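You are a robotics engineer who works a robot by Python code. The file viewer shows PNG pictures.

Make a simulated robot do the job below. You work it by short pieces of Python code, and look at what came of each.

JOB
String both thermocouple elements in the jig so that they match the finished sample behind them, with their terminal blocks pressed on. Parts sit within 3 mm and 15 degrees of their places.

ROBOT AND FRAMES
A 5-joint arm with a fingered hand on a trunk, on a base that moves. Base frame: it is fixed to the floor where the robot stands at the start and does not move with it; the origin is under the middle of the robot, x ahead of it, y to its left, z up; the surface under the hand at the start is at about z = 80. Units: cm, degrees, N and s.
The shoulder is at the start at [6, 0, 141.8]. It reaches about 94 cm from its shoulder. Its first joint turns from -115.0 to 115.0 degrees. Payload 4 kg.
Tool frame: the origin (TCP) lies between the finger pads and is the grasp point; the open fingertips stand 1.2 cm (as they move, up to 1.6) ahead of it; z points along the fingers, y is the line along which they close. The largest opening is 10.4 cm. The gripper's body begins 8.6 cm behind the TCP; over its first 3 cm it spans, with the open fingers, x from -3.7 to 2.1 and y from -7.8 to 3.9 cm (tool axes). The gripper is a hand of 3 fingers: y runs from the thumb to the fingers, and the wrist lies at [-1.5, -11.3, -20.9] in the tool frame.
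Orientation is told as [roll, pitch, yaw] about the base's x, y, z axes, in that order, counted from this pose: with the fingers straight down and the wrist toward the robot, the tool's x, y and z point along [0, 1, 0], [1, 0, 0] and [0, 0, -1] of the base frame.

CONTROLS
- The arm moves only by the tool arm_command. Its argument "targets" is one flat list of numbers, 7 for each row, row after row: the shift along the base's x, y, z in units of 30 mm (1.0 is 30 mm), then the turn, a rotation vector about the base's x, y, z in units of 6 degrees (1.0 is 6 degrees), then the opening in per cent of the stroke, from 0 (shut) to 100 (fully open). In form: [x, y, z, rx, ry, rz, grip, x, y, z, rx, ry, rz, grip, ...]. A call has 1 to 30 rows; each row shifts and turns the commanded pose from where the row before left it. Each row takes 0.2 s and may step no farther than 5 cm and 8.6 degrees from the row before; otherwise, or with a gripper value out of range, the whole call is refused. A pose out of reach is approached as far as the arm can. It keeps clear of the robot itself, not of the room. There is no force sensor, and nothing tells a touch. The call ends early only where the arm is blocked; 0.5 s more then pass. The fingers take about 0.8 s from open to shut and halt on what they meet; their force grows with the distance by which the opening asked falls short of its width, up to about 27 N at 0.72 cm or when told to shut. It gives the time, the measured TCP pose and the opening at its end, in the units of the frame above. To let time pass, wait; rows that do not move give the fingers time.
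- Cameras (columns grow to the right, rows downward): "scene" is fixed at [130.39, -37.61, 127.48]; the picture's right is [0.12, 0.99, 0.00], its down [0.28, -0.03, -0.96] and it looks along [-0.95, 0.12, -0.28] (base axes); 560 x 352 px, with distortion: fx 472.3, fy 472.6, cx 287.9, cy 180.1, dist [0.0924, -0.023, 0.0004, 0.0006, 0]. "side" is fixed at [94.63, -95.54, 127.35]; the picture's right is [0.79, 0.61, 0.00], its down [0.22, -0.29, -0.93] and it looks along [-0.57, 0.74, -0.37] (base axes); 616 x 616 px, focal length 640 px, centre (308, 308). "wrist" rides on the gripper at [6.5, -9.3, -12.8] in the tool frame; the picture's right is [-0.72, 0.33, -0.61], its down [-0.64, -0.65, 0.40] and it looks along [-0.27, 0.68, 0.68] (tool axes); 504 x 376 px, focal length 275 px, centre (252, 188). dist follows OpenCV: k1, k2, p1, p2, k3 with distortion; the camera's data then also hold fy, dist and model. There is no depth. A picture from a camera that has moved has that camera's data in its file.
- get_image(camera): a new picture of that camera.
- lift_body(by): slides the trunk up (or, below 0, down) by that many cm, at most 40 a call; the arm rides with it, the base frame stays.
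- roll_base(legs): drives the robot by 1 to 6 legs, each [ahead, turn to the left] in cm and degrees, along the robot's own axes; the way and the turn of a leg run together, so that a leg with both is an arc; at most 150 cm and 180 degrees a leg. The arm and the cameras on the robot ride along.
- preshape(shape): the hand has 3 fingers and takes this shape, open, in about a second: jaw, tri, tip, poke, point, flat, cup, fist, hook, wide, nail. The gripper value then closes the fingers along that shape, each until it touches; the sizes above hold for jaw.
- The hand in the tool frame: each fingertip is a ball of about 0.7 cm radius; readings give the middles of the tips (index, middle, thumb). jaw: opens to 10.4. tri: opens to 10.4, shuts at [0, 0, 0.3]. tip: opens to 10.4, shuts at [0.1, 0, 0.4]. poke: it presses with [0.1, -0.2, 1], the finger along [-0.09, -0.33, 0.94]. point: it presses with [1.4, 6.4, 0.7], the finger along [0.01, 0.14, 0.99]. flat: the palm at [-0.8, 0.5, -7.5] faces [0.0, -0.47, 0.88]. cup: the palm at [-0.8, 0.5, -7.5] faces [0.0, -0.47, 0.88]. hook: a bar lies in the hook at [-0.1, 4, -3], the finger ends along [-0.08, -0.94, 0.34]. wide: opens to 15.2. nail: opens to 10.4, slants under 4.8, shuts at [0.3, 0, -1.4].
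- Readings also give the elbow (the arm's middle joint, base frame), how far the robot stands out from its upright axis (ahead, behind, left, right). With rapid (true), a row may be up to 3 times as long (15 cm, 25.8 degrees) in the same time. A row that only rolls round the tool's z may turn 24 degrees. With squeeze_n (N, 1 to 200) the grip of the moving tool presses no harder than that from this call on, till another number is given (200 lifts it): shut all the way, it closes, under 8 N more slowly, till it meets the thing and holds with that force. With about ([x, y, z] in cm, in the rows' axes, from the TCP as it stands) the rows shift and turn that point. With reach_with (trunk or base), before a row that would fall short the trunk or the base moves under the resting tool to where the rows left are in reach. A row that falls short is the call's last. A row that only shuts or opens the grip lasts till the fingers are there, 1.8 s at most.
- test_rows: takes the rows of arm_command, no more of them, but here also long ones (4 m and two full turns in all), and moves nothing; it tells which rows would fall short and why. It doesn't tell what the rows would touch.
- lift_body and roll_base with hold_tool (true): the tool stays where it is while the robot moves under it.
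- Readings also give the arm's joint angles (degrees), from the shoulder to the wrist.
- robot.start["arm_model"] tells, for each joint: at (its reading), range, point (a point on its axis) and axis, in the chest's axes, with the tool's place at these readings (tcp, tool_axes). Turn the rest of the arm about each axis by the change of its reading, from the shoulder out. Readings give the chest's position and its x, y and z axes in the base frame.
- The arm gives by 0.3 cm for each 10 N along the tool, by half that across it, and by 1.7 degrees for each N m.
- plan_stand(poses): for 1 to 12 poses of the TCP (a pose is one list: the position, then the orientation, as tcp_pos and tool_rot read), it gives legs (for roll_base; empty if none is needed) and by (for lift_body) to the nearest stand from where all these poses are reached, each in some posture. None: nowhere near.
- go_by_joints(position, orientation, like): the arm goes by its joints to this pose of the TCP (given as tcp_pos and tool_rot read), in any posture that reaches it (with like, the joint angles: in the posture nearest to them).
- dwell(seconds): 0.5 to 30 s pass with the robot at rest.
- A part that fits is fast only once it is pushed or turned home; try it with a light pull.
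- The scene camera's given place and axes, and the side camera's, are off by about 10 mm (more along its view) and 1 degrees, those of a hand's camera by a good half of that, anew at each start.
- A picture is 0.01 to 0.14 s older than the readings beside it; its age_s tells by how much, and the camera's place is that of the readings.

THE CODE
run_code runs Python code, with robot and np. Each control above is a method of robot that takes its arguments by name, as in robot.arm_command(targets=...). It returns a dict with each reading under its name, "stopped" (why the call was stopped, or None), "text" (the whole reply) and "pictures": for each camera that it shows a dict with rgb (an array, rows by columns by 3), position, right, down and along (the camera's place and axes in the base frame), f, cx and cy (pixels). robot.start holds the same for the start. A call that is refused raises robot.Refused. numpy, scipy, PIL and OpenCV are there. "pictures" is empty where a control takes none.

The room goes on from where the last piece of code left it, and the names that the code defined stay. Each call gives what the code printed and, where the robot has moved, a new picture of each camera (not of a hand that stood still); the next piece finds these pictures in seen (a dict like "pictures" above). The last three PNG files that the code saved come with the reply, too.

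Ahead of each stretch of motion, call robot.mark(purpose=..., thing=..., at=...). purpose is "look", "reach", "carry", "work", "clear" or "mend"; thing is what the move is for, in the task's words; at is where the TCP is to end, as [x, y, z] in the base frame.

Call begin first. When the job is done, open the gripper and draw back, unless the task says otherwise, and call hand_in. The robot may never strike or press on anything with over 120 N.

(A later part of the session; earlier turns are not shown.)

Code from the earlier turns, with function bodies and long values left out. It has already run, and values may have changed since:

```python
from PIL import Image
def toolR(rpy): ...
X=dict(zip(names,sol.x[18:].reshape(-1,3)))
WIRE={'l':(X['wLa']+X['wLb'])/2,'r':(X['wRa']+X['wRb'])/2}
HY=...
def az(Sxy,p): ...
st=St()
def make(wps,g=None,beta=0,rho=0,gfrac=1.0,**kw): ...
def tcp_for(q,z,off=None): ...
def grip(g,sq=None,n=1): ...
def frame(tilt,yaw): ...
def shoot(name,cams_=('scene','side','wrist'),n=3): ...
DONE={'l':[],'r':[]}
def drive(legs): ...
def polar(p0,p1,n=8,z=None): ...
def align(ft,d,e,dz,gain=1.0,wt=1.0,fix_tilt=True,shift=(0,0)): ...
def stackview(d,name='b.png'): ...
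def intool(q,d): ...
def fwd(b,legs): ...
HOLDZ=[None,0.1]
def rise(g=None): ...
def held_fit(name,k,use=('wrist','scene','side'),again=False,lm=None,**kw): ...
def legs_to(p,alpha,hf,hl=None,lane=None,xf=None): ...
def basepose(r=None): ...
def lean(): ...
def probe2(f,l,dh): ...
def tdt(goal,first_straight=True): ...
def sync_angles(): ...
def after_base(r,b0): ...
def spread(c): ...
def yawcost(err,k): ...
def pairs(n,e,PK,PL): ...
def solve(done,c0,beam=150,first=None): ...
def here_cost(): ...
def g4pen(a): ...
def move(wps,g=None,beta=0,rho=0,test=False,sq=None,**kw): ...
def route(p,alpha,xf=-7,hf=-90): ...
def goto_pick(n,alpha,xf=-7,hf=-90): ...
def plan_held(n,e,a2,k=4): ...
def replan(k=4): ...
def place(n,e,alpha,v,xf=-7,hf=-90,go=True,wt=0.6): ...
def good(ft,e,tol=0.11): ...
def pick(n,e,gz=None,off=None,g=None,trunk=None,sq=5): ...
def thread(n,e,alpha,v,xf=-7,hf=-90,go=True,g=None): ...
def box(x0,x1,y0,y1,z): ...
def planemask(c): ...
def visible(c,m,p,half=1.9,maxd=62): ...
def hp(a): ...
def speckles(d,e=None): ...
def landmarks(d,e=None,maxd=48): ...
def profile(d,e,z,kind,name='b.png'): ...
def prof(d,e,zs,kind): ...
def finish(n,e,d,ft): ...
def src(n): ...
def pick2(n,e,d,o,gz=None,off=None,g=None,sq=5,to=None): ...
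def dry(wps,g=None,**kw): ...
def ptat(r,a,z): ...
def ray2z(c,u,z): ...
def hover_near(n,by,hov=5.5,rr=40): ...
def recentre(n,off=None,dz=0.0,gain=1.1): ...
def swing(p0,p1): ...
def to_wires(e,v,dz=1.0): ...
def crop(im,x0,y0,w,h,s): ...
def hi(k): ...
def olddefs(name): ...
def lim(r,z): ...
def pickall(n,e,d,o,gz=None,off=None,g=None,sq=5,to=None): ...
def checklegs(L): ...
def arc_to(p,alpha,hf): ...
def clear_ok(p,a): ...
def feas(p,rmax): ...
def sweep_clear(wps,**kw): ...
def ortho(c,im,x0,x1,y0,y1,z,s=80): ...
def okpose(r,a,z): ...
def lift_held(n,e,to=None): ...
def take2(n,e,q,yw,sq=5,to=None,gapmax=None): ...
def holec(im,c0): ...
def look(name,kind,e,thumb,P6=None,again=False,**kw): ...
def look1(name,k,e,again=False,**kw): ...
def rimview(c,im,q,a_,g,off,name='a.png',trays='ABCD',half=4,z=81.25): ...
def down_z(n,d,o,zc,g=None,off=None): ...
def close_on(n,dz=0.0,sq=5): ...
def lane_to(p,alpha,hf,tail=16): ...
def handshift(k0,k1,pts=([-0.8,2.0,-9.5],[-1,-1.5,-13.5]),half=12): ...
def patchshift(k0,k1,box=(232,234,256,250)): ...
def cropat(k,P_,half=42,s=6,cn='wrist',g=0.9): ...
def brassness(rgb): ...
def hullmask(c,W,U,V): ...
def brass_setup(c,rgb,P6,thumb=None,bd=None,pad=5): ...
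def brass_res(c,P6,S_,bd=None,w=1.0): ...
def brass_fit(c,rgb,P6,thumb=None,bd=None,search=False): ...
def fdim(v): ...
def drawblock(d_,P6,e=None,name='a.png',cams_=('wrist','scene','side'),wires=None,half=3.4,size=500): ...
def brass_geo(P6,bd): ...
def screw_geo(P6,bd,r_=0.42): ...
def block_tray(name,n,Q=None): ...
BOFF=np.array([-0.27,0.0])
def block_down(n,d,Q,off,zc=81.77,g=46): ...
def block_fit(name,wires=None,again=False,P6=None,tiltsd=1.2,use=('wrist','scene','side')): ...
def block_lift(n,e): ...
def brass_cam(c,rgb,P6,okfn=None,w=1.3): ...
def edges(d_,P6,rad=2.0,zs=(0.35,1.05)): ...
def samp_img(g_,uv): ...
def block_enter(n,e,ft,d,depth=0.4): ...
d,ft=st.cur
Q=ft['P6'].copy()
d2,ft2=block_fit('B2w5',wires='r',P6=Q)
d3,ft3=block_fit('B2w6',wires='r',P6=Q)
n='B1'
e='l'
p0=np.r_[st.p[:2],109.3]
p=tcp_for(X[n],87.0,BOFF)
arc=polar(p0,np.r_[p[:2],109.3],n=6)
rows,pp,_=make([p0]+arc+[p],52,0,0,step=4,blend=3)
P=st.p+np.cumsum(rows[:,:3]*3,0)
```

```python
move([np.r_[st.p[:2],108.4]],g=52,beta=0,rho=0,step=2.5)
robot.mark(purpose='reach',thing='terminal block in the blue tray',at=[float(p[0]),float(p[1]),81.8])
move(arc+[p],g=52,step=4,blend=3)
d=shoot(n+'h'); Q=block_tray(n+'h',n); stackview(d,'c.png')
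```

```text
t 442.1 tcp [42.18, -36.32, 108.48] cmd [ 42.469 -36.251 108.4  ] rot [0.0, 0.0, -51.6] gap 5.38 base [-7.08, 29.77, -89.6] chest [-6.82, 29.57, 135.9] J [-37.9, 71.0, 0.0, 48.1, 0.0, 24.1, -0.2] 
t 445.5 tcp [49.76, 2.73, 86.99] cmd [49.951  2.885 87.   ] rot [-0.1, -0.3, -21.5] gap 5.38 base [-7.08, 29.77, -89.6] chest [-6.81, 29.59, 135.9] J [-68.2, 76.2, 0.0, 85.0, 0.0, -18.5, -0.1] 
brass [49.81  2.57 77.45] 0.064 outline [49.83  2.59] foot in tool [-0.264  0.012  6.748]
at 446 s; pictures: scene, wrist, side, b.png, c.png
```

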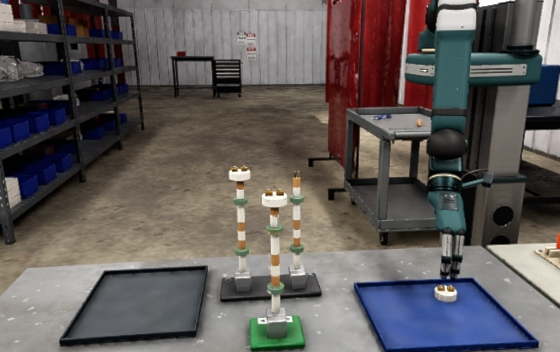

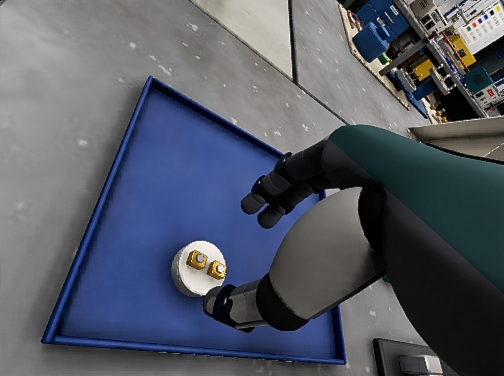

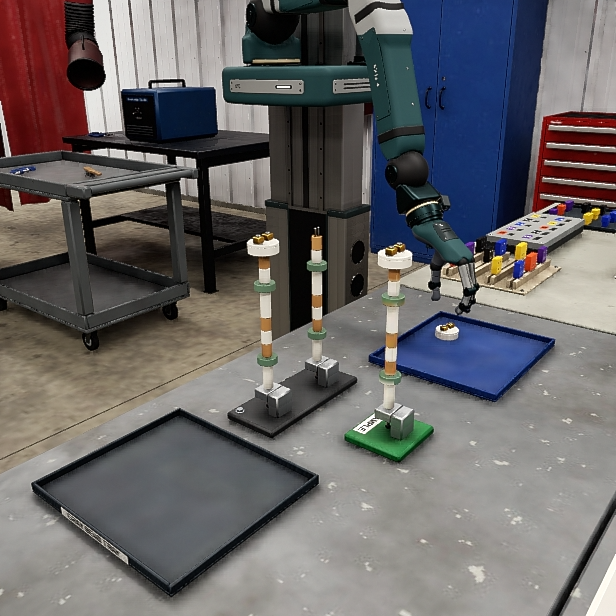

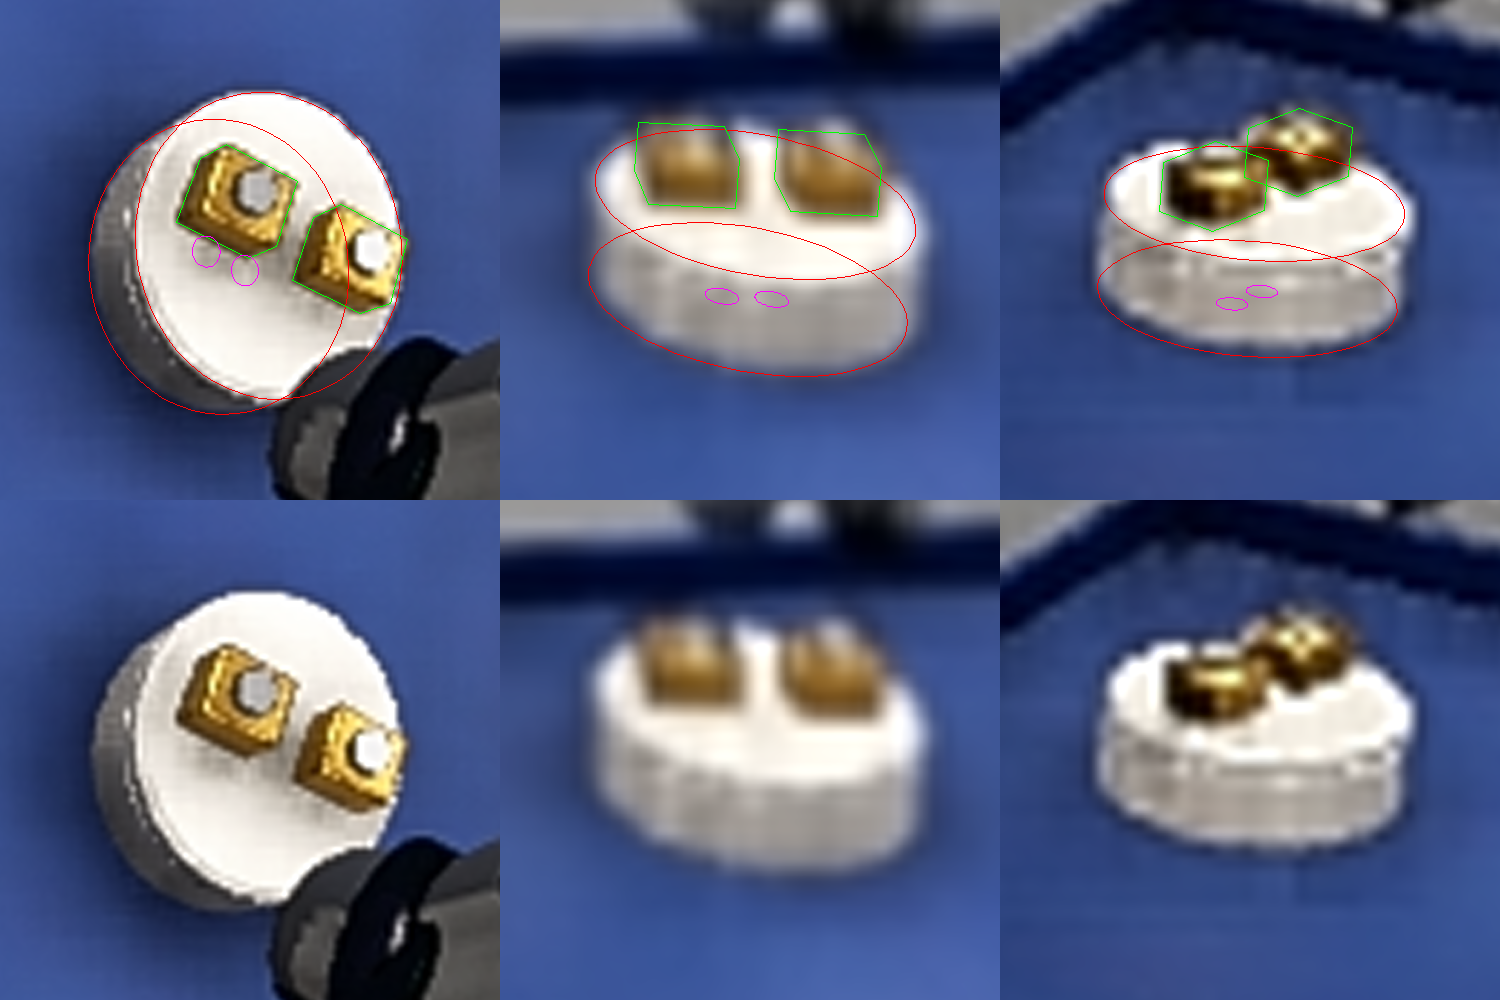

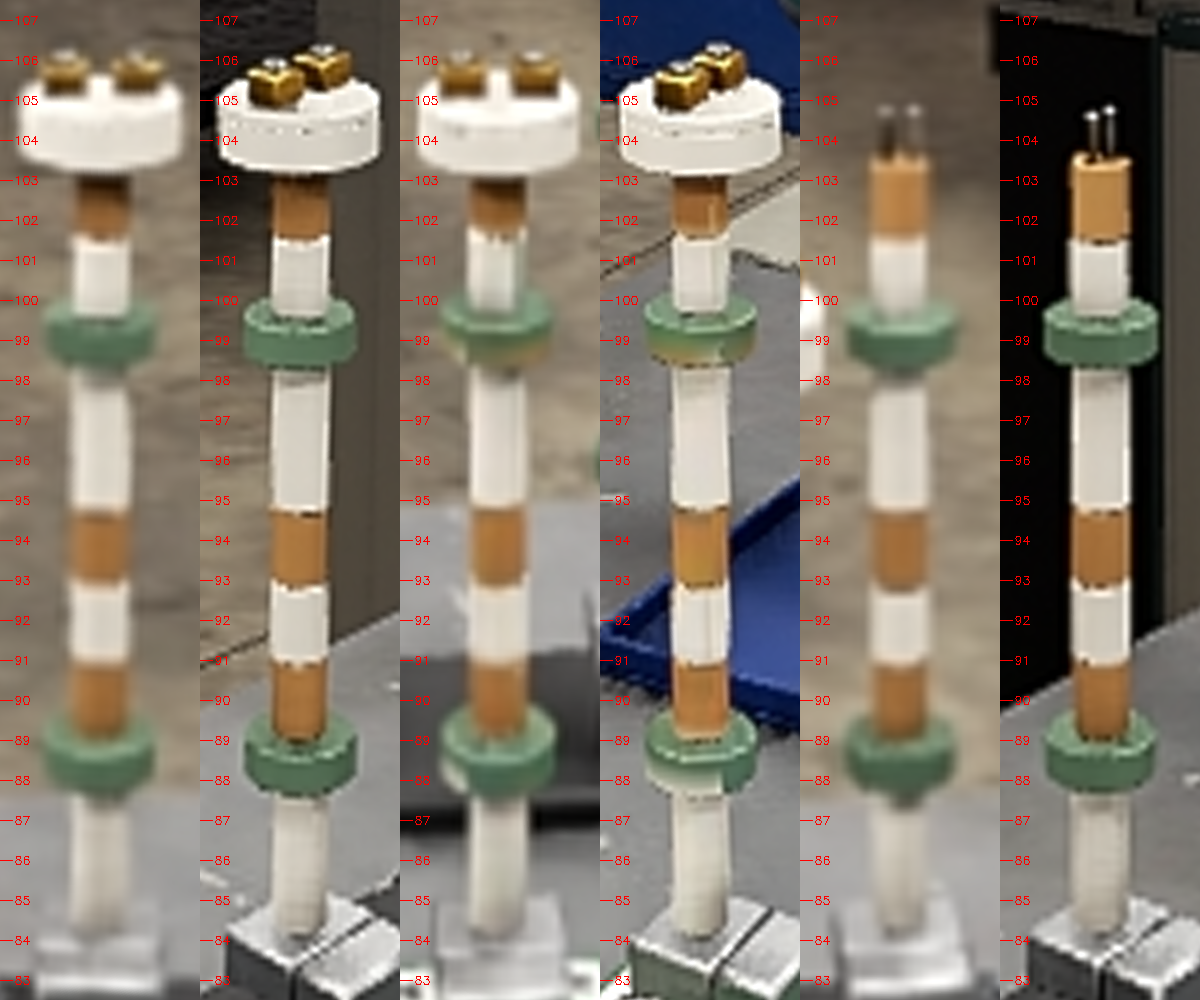

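```python
d,Q=block_down(n,d,Q,np.array([-0.3,0.0])); print(st.r['fingertips'])
```

```text
t 447.1 tcp [49.92, 2.77, 81.86] cmd [50.002  2.887 81.77 ] rot [-0.1, -0.2, -21.5] gap 4.79 base [-7.08, 29.77, -89.6] chest [-6.82, 29.59, 135.9] J [-68.2, 84.8, 0.0, 76.9, 0.0, -18.9, -0.1] 
brass [49.8   2.56 77.58] 0.062 outline [49.81  2.55] foot in tool [-0.245  0.016  1.529]
[[0.6, 3.04, 0.46], [-1.07, 3.07, 0.36], [0.0, -3.09, 0.34]]
at 447 s; pictures: scene, wrist, side, b.png
```

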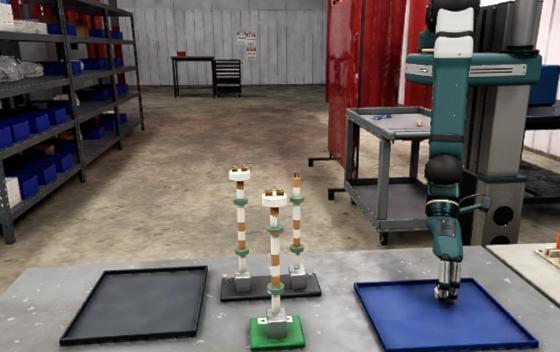

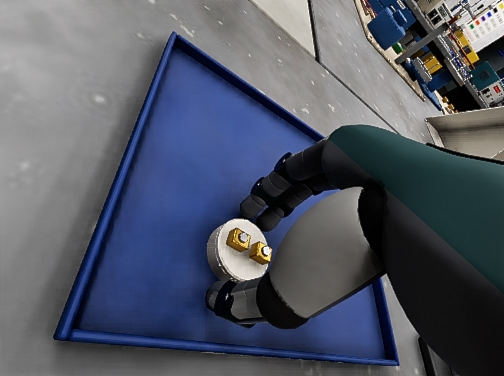

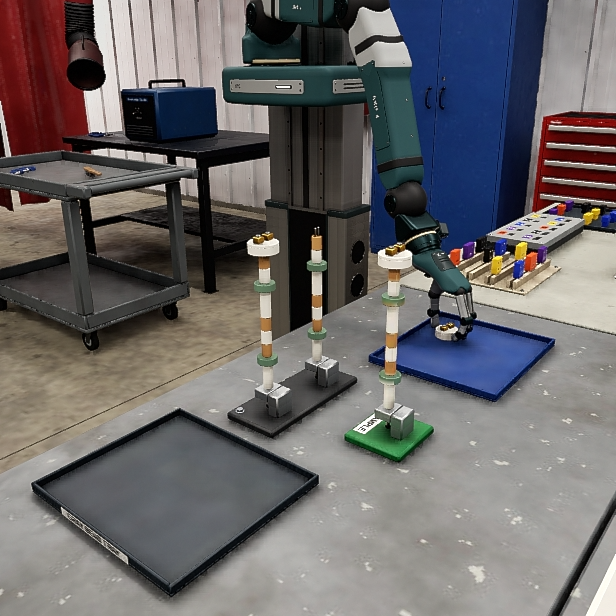

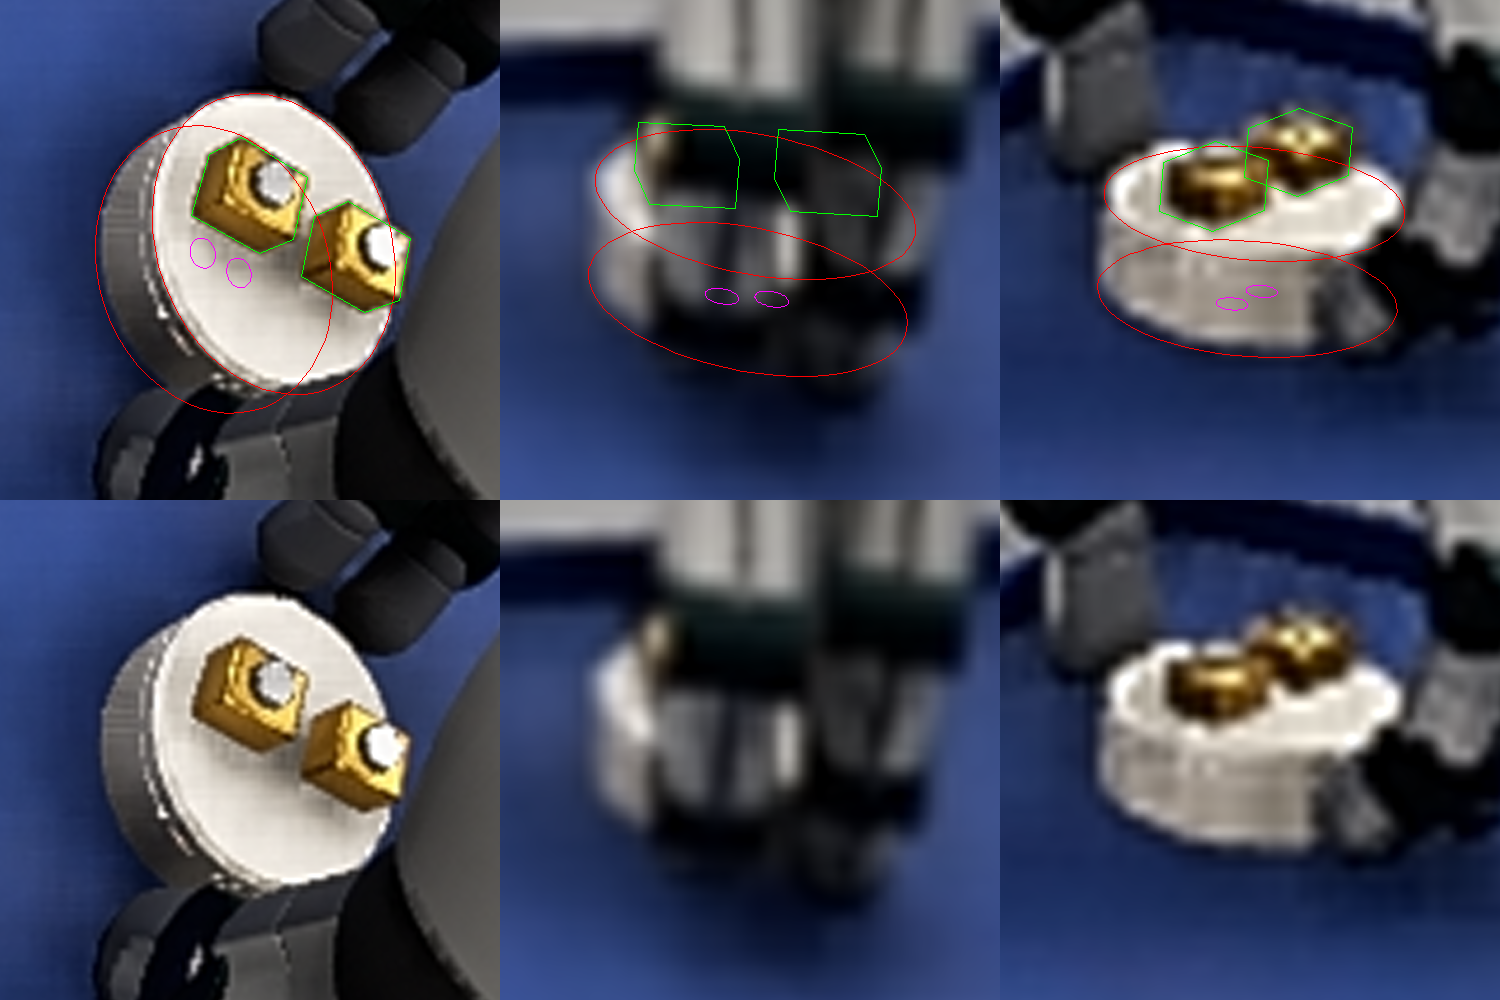

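```python
t=intool(Q[:3],d); st.hold=(t,toolR(d['r']['tool_rot']).T@frame((0,0),Q[5])); r=grip(0,7,n=2)
f=np.array(r['fingertips']); assert 2.1<f[0,1]<2.7 and 2.1<f[1,1]<2.7 and -2.9<f[2,1]<-2.3, f
d,ft=block_lift(n,e)
```

```text
t 448.4 tcp [49.91, 2.74, 81.85] cmd [50.002  2.887 81.77 ] rot [-0.1, -0.3, -21.5] gap 3.58 base [-7.08, 29.77, -89.6] chest [-6.82, 29.58, 135.9] J [-68.2, 84.8, 0.0, 76.9, 0.0, -19.0, -0.1] 
[[0.59, 2.43, 0.43], [-1.1, 2.38, 0.44], [-0.02, -2.65, 0.31]]
t 451.1 tcp [49.89, 2.8, 109.18] cmd [ 50.002   2.887 109.029] rot [-0.1, -0.3, -21.5] gap 3.29 base [-7.08, 29.77, -89.6] chest [-6.81, 29.58, 135.9] J [-68.2, 44.2, 0.0, 102.6, 0.0, -4.1, -0.1] 
[[0.64, 2.29, 0.48], [-1.15, 2.31, 0.43], [-0.04, -2.54, 0.37]]
P6 [ 49.8     2.553 107.472  -1.482   1.861  80.317] sd [0.041 0.033 0.035 0.339 0.297 0.01 ] e [ 0.091  0.16  -0.049 -0.077 -0.096 -0.081] n [161, 30, 30] None [14] {('wrist', 'bot'): -0.25, ('wrist', 'side'): 0.29, ('scene', 'bot'): 0.22, ('side', 'side'): 0.21}
brass minus outline [-0.016  0.006] yaw 79.5 0.063 hold [-0.377 -0.029  1.582] tilt [-1.482  1.861]
needed bearing -12.216408595503154 upright [1.519 2.758] -9.961107326329312
at 451 s; pictures: scene, wrist, side, a.png
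```

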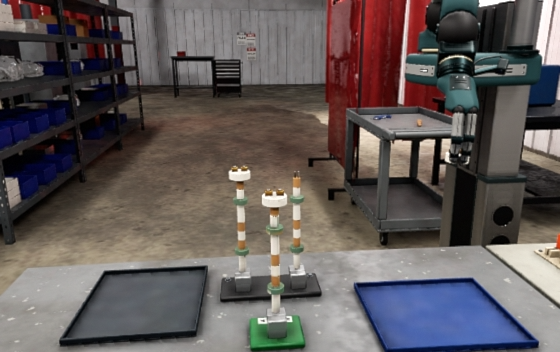

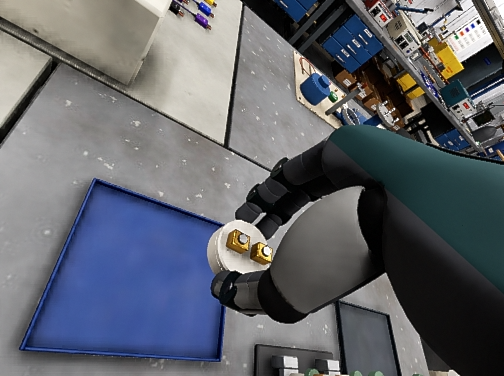

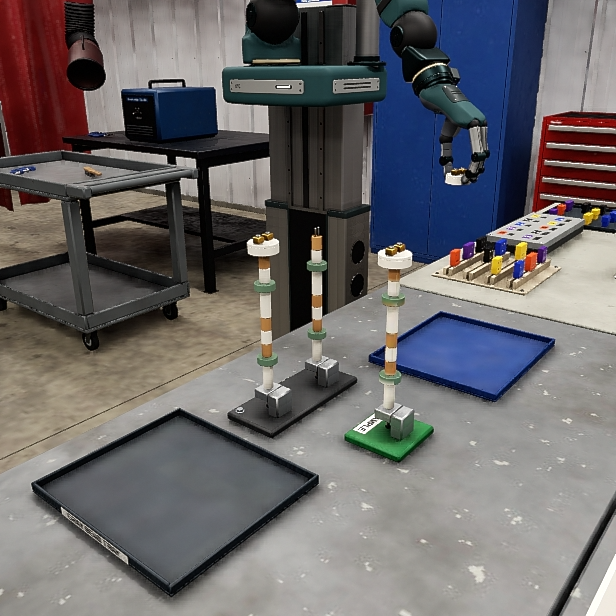

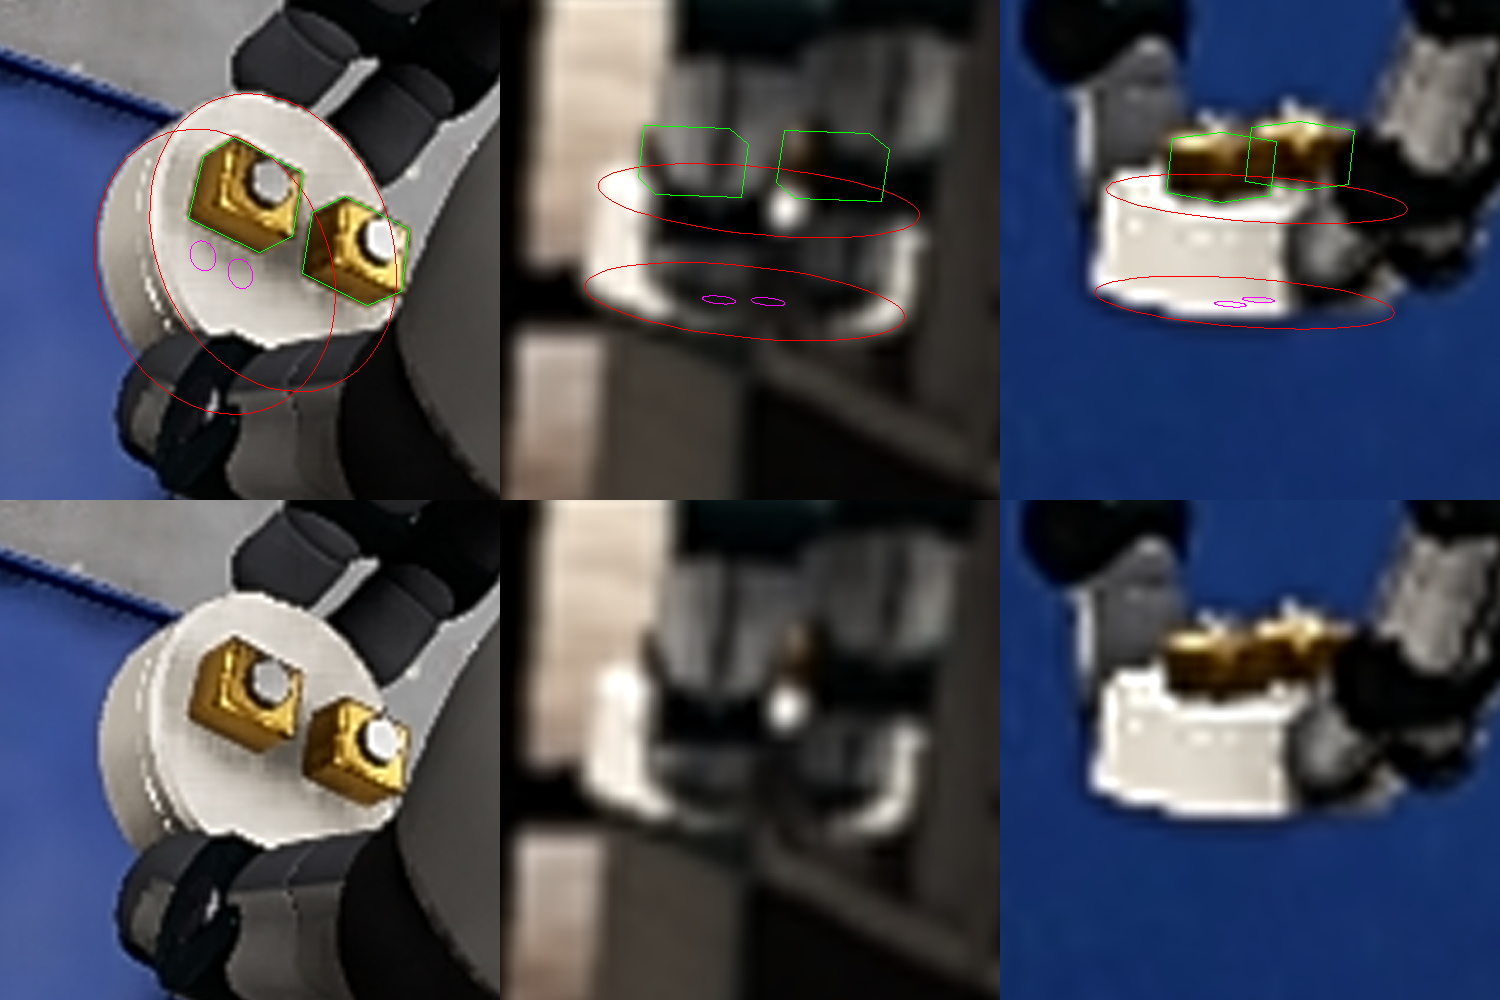

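```python
L=route(WIRE['l'],-11.0); print(L, fwd(basepose(),L))
assert len(L)==1 or sum(abs(l[1]) for l in L)<6, L
drive(L)
v=np.array([0.8,1.4])
to_wires(e,v,1.1)
d,ft=block_fit(n+'w',wires=e); print('edges',edges(d,ft['P6']))
```

```text
legs [[41.1, -0.4]] end [ -6.827 -11.52  -90.148] bearing -11.0 r 49.6 j1 -79.1
[[41.1, -0.4]] [ -6.827 -11.52  -90.148]
t 454.2 tcp [49.98, -38.77, 109.0] cmd [ 49.98 -38.77 109.  ] rot [-0.1, -0.4, -21.7] gap 3.45 base [-6.76, -11.5, -89.9] chest [-6.54, -11.7, 135.98] J [-68.2, 44.2, 0.0, 102.6, 0.0, -4.1, -0.1] 
base [ -6.581 -11.727 -89.943] lean [0.017 0.011]
beta,rho [ 0.4   -0.189] rest [-0.013  0.005 -0.01 ]
t 455.8 tcp [42.19, -25.27, 107.44] cmd [ 42.188 -25.199 107.383] rot [0.8, -0.7, -11.6] gap 3.52 base [-6.76, -11.5, -89.9] chest [-6.52, -11.73, 135.98] J [-79.4, 36.6, 0.0, 125.5, 0.0, -19.8, 1.3] 
bearing (np.float64(-10.493633697337492), np.float64(49.29608270157629))
P6 [ 42.047 -25.452 105.93    1.305   0.132  88.91 ] sd [0.032 0.02  0.033 0.341 0.283 0.01 ] e [ 0.063 -0.04  -0.058 -0.155  0.014 -0.077] n [158, 28, 42] 0 [13] {('wrist', 'side'): 0.22, ('scene', 'side'): 0.47, ('side', 'bot'): 0.23, ('side', 'side'): 0.17}
brass minus outline [-0.016 -0.001] yaw 89.7 0.065 hold [-0.311 -0.061  1.531] tilt [1.305 0.132]
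offset [-0.062  0.092  1.234] yaw err 1.0
edges {'scene': ([(-0.18, 65), (0.098, 193)], array([0.14, 0.99])), 'side': ([(-0.03, 115), (0.092, 3)], array([0.8, 0.6]))}
at 456 s; pictures: scene, wrist, side, a.png
```

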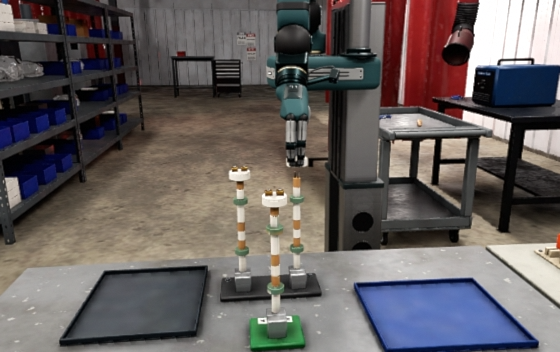

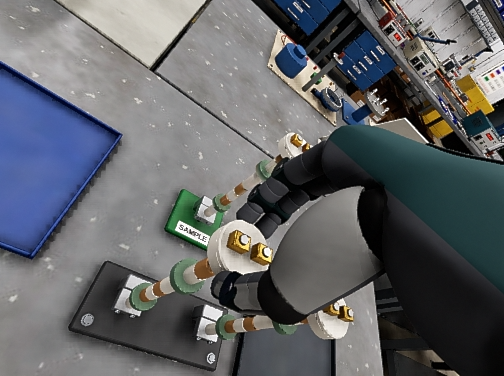

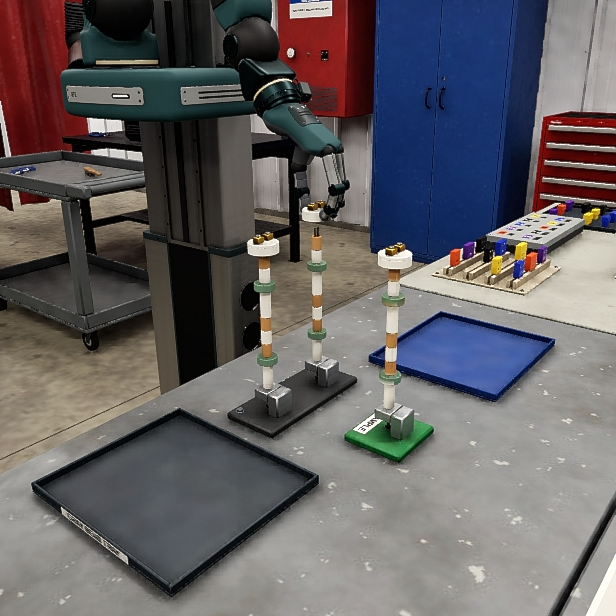

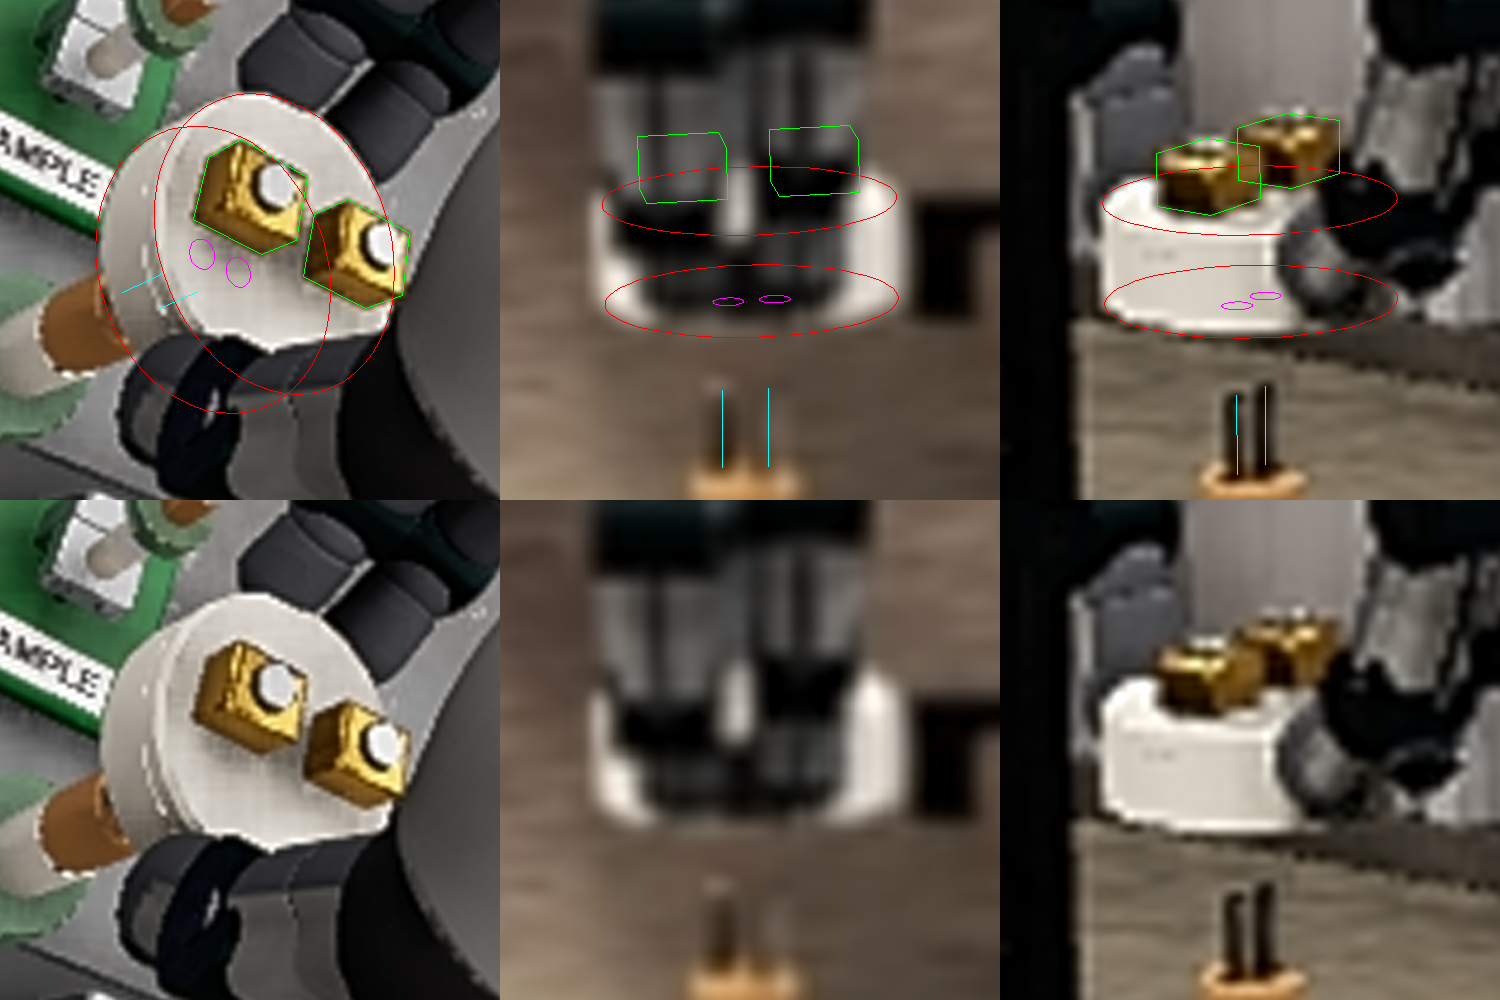

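```python
p,v=align(ft,d,e,0.3,wt=0.6); move([p],beta=v[0],rho=v[1],step=0.6)
d,ft=block_fit(n+'w2',wires=e); print('edges',edges(d,ft['P6']))
```

```text
cmd [ 42.242 -25.279 106.447] beta,rho [1.106 0.775] expect [ 42.109 -25.544 104.996   0.871  -0.089  90.163]
t 456.6 tcp [42.26, -25.19, 106.62] cmd [ 42.242 -25.279 106.447] rot [0.4, -0.8, -11.2] gap 3.52 base [-6.76, -11.49, -89.9] chest [-6.54, -11.73, 135.98] J [-79.5, 38.3, 0.0, 125.0, 0.0, -21.2, 0.9] 
P6 [ 42.169 -25.421 104.96    1.044  -0.215  90.28 ] sd [0.033 0.022 0.033 0.343 0.29  0.01 ] e [-0.039  0.095  0.008 -0.088 -0.029 -0.098] n [156, 29, 37] 0 [12] {('wrist', 'bot'): -0.23, ('wrist', 'side'): 0.24, ('scene', 'side'): 0.22}
brass minus outline [-0.021  0.001] yaw 90.2 0.069 hold [-0.341 -0.01   1.598] tilt [ 1.044 -0.215]
offset [0.059 0.122 0.265] yaw err 1.5
edges {'scene': ([(-0.068, 85), (0.045, 165)], array([0.14, 0.99])), 'side': ([(-0.029, 120), (0.135, -4)], array([0.8, 0.6]))}
at 457 s; pictures: scene, wrist, side, a.png
```

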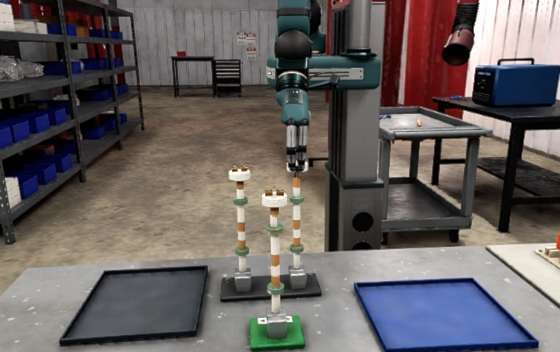

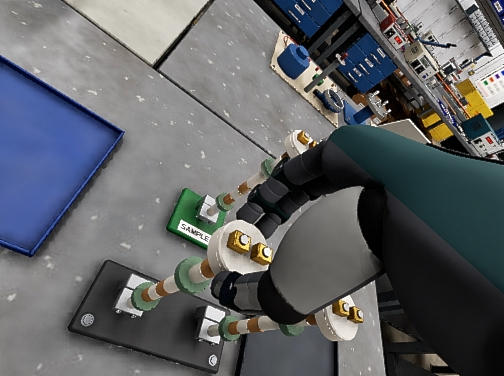

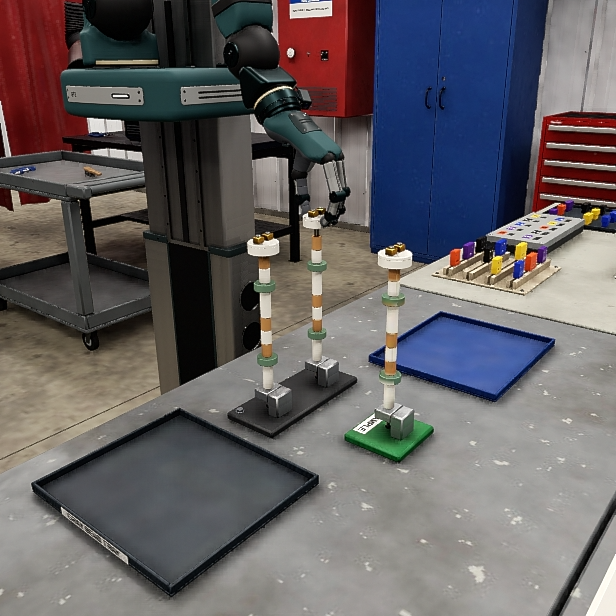

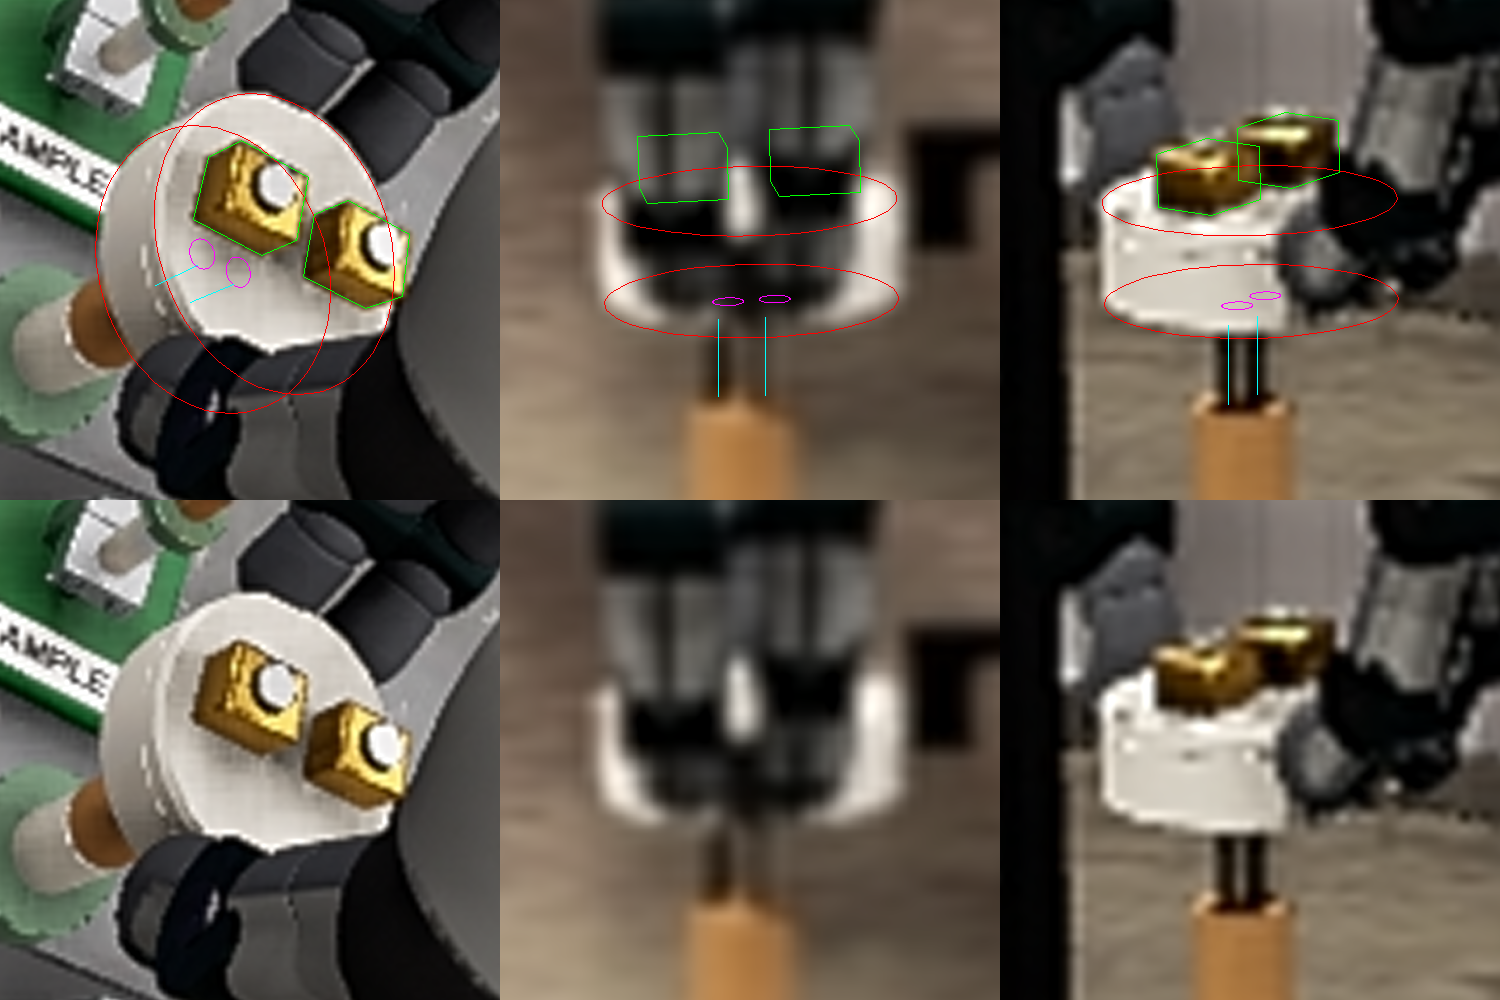

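```python
p,v=align(ft,d,e,0.13,fix_tilt=False); move([p],beta=v[0],rho=v[1],step=0.3)
d,ft=block_fit(n+'w2b',wires=e); print('edges',edges(d,ft['P6']))
```

```text
cmd [ 42.184 -25.401 106.313] beta,rho [1.106 0.775] expect [ 42.109 -25.544 104.826   1.043  -0.218  90.026]
t 457.1 tcp [42.14, -25.21, 106.43] cmd [ 42.184 -25.401 106.313] rot [0.4, -0.8, -11.3] gap 3.41 base [-6.76, -11.49, -89.9] chest [-6.54, -11.72, 135.98] J [-79.3, 38.5, 0.0, 125.1, 0.0, -21.5, 0.8] 
P6 [ 42.03  -25.508 104.79    0.637  -1.039  89.065] sd [0.034 0.026 0.033 0.332 0.306 0.01 ] e [ 0.07   0.039  0.021 -0.177  0.106  0.035] n [156, 28, 37] 0 [13] {('wrist', 'bot'): -0.25, ('wrist', 'side'): 0.24, ('scene', 'side'): 0.29}
brass minus outline [-0.016 -0.002] yaw 88.8 0.069 hold [-0.291 -0.023  1.603] tilt [ 0.637 -1.039]
offset [-0.08   0.036  0.094] yaw err 0.1
edges {'scene': ([(-0.128, 58), (0.071, 170)], array([0.14, 0.99])), 'side': ([(0.005, 114), (-0.06, -2)], array([0.8, 0.6]))}
at 457 s; pictures: scene, wrist, side, a.png
```

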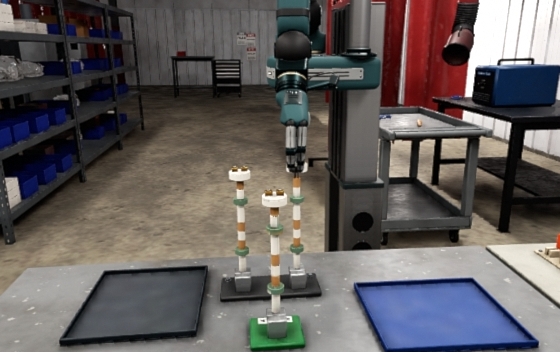

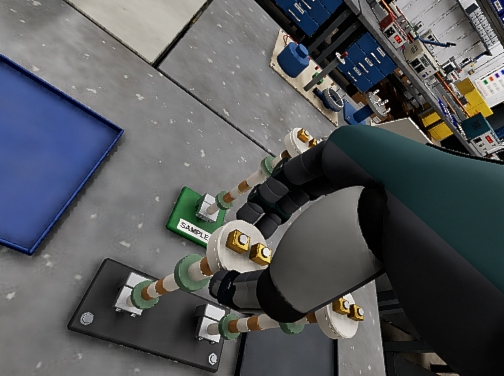

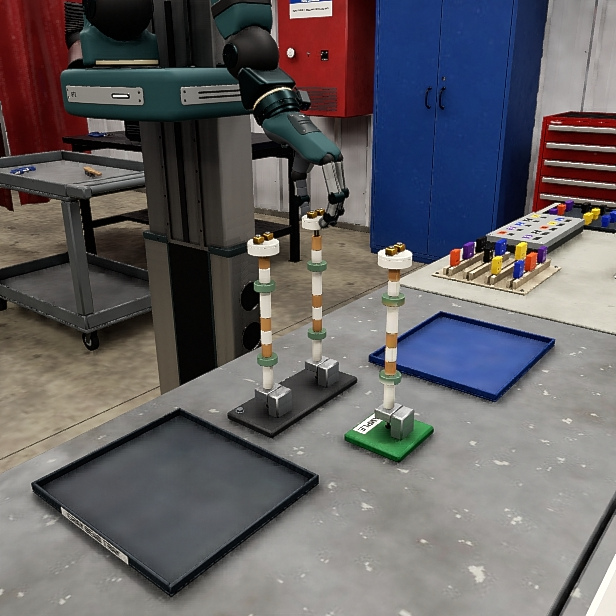

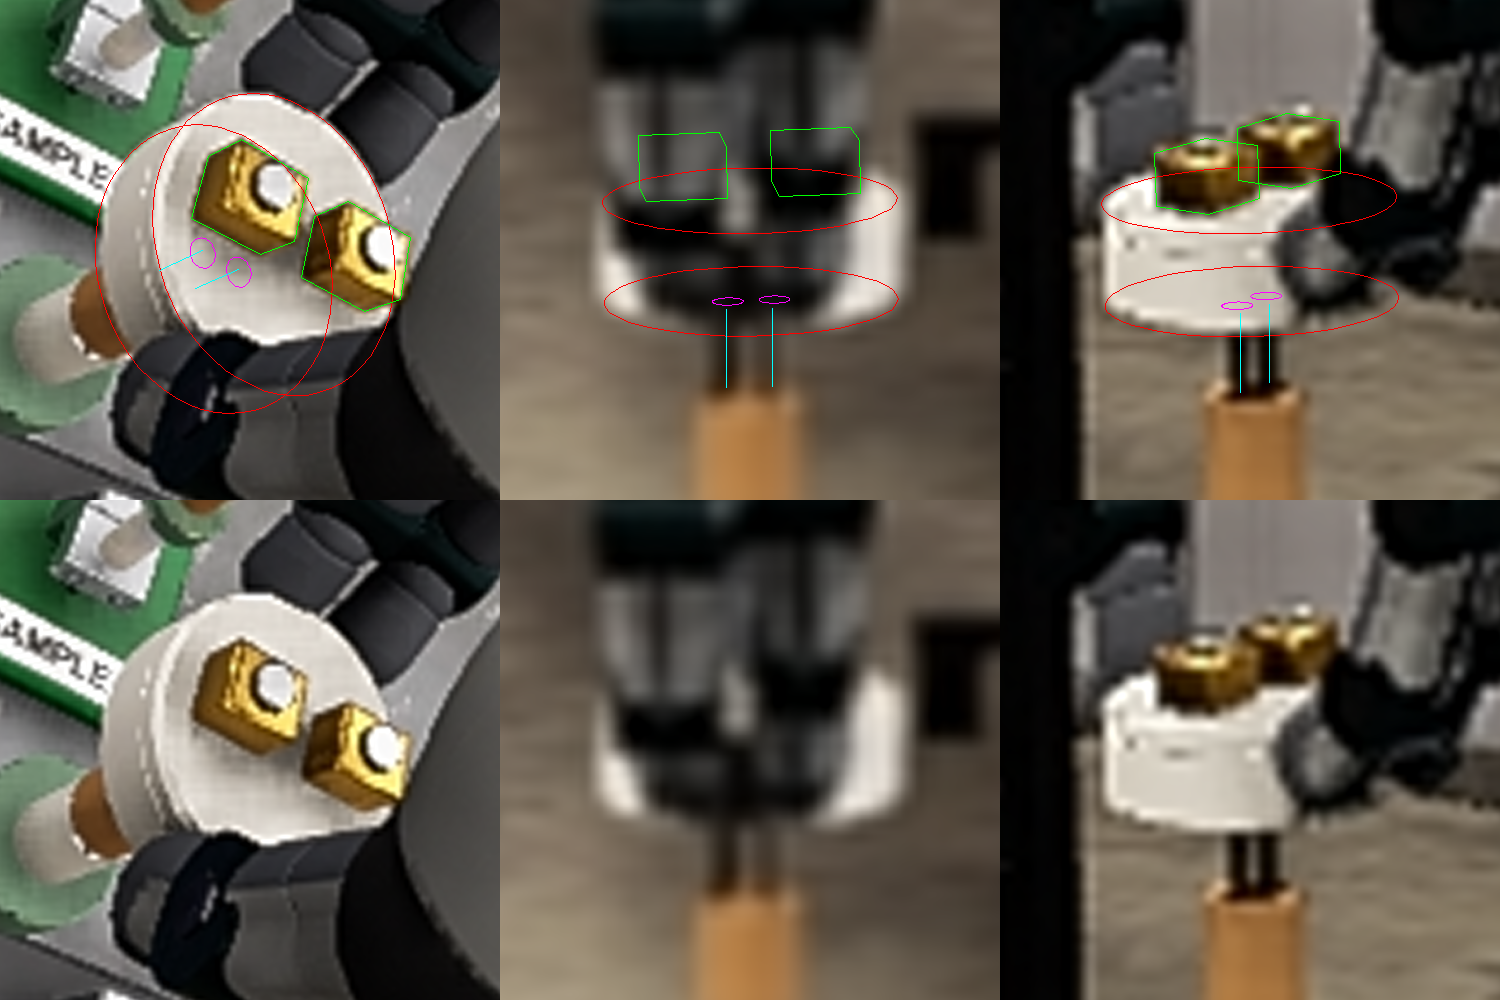

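```python
import copy
robot.mark(purpose='work',thing='press terminal block on the left element',at=[float(WIRE[e][0]),float(WIRE[e][1]),105.2])
gap=ft['P6'][2]-WIRE[e][2]
p,v=align(ft,d,e,gap-0.03,gain=0.55,fix_tilt=False)
move([p,p-[0,0,0.4+gap-0.03]],beta=v[0],rho=v[1],step=0.2,blend=0.05)
d,ft=block_fit(n+'w3',wires=e); st.cur=(d,ft); print('edges',edges(d,ft['P6']),st.r['fingertips'])
```

```text
cmd [ 42.228 -25.421 106.283] beta,rho [1.106 0.775] expect [ 42.073 -25.527 104.76    0.637  -1.039  88.83 ]
t 458.3 tcp [42.19, -25.37, 105.89] cmd [ 42.228 -25.421 105.819] rot [0.3, -0.8, -11.3] gap 3.46 base [-6.76, -11.49, -89.9] chest [-6.54, -11.73, 135.98] J [-79.3, 39.4, 0.0, 124.7, 0.0, -21.9, 0.7] 
P6 [ 42.128 -25.625 104.333   0.52   -0.73   89.213] sd [0.035 0.033 0.033 0.343 0.3   0.01 ] e [-0.039  0.104  0.047 -0.052 -0.03  -0.021] n [159, 22, 34] 0 [12] {('wrist', 'top'): -0.15, ('wrist', 'bot'): -0.27, ('wrist', 'side'): 0.31, ('scene', 'side'): 0.3, ('side', 'bot'): -0.19}
brass minus outline [-0.019 -0.004] yaw 89.2 0.067 hold [-0.316 -0.011  1.602] tilt [ 0.52 -0.73]
offset [ 0.018 -0.081 -0.362] yaw err 0.5
edges {'scene': ([(-0.096, 45), (0.061, 158)], array([0.14, 0.99])), 'side': ([(-0.002, 100), (-0.063, -3)], array([0.8, 0.6]))} [[0.62, 2.27, 0.31], [-1.1, 2.32, 0.43], [0.02, -2.54, 0.27]]
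at 458 s; pictures: scene, wrist, side, a.png
```

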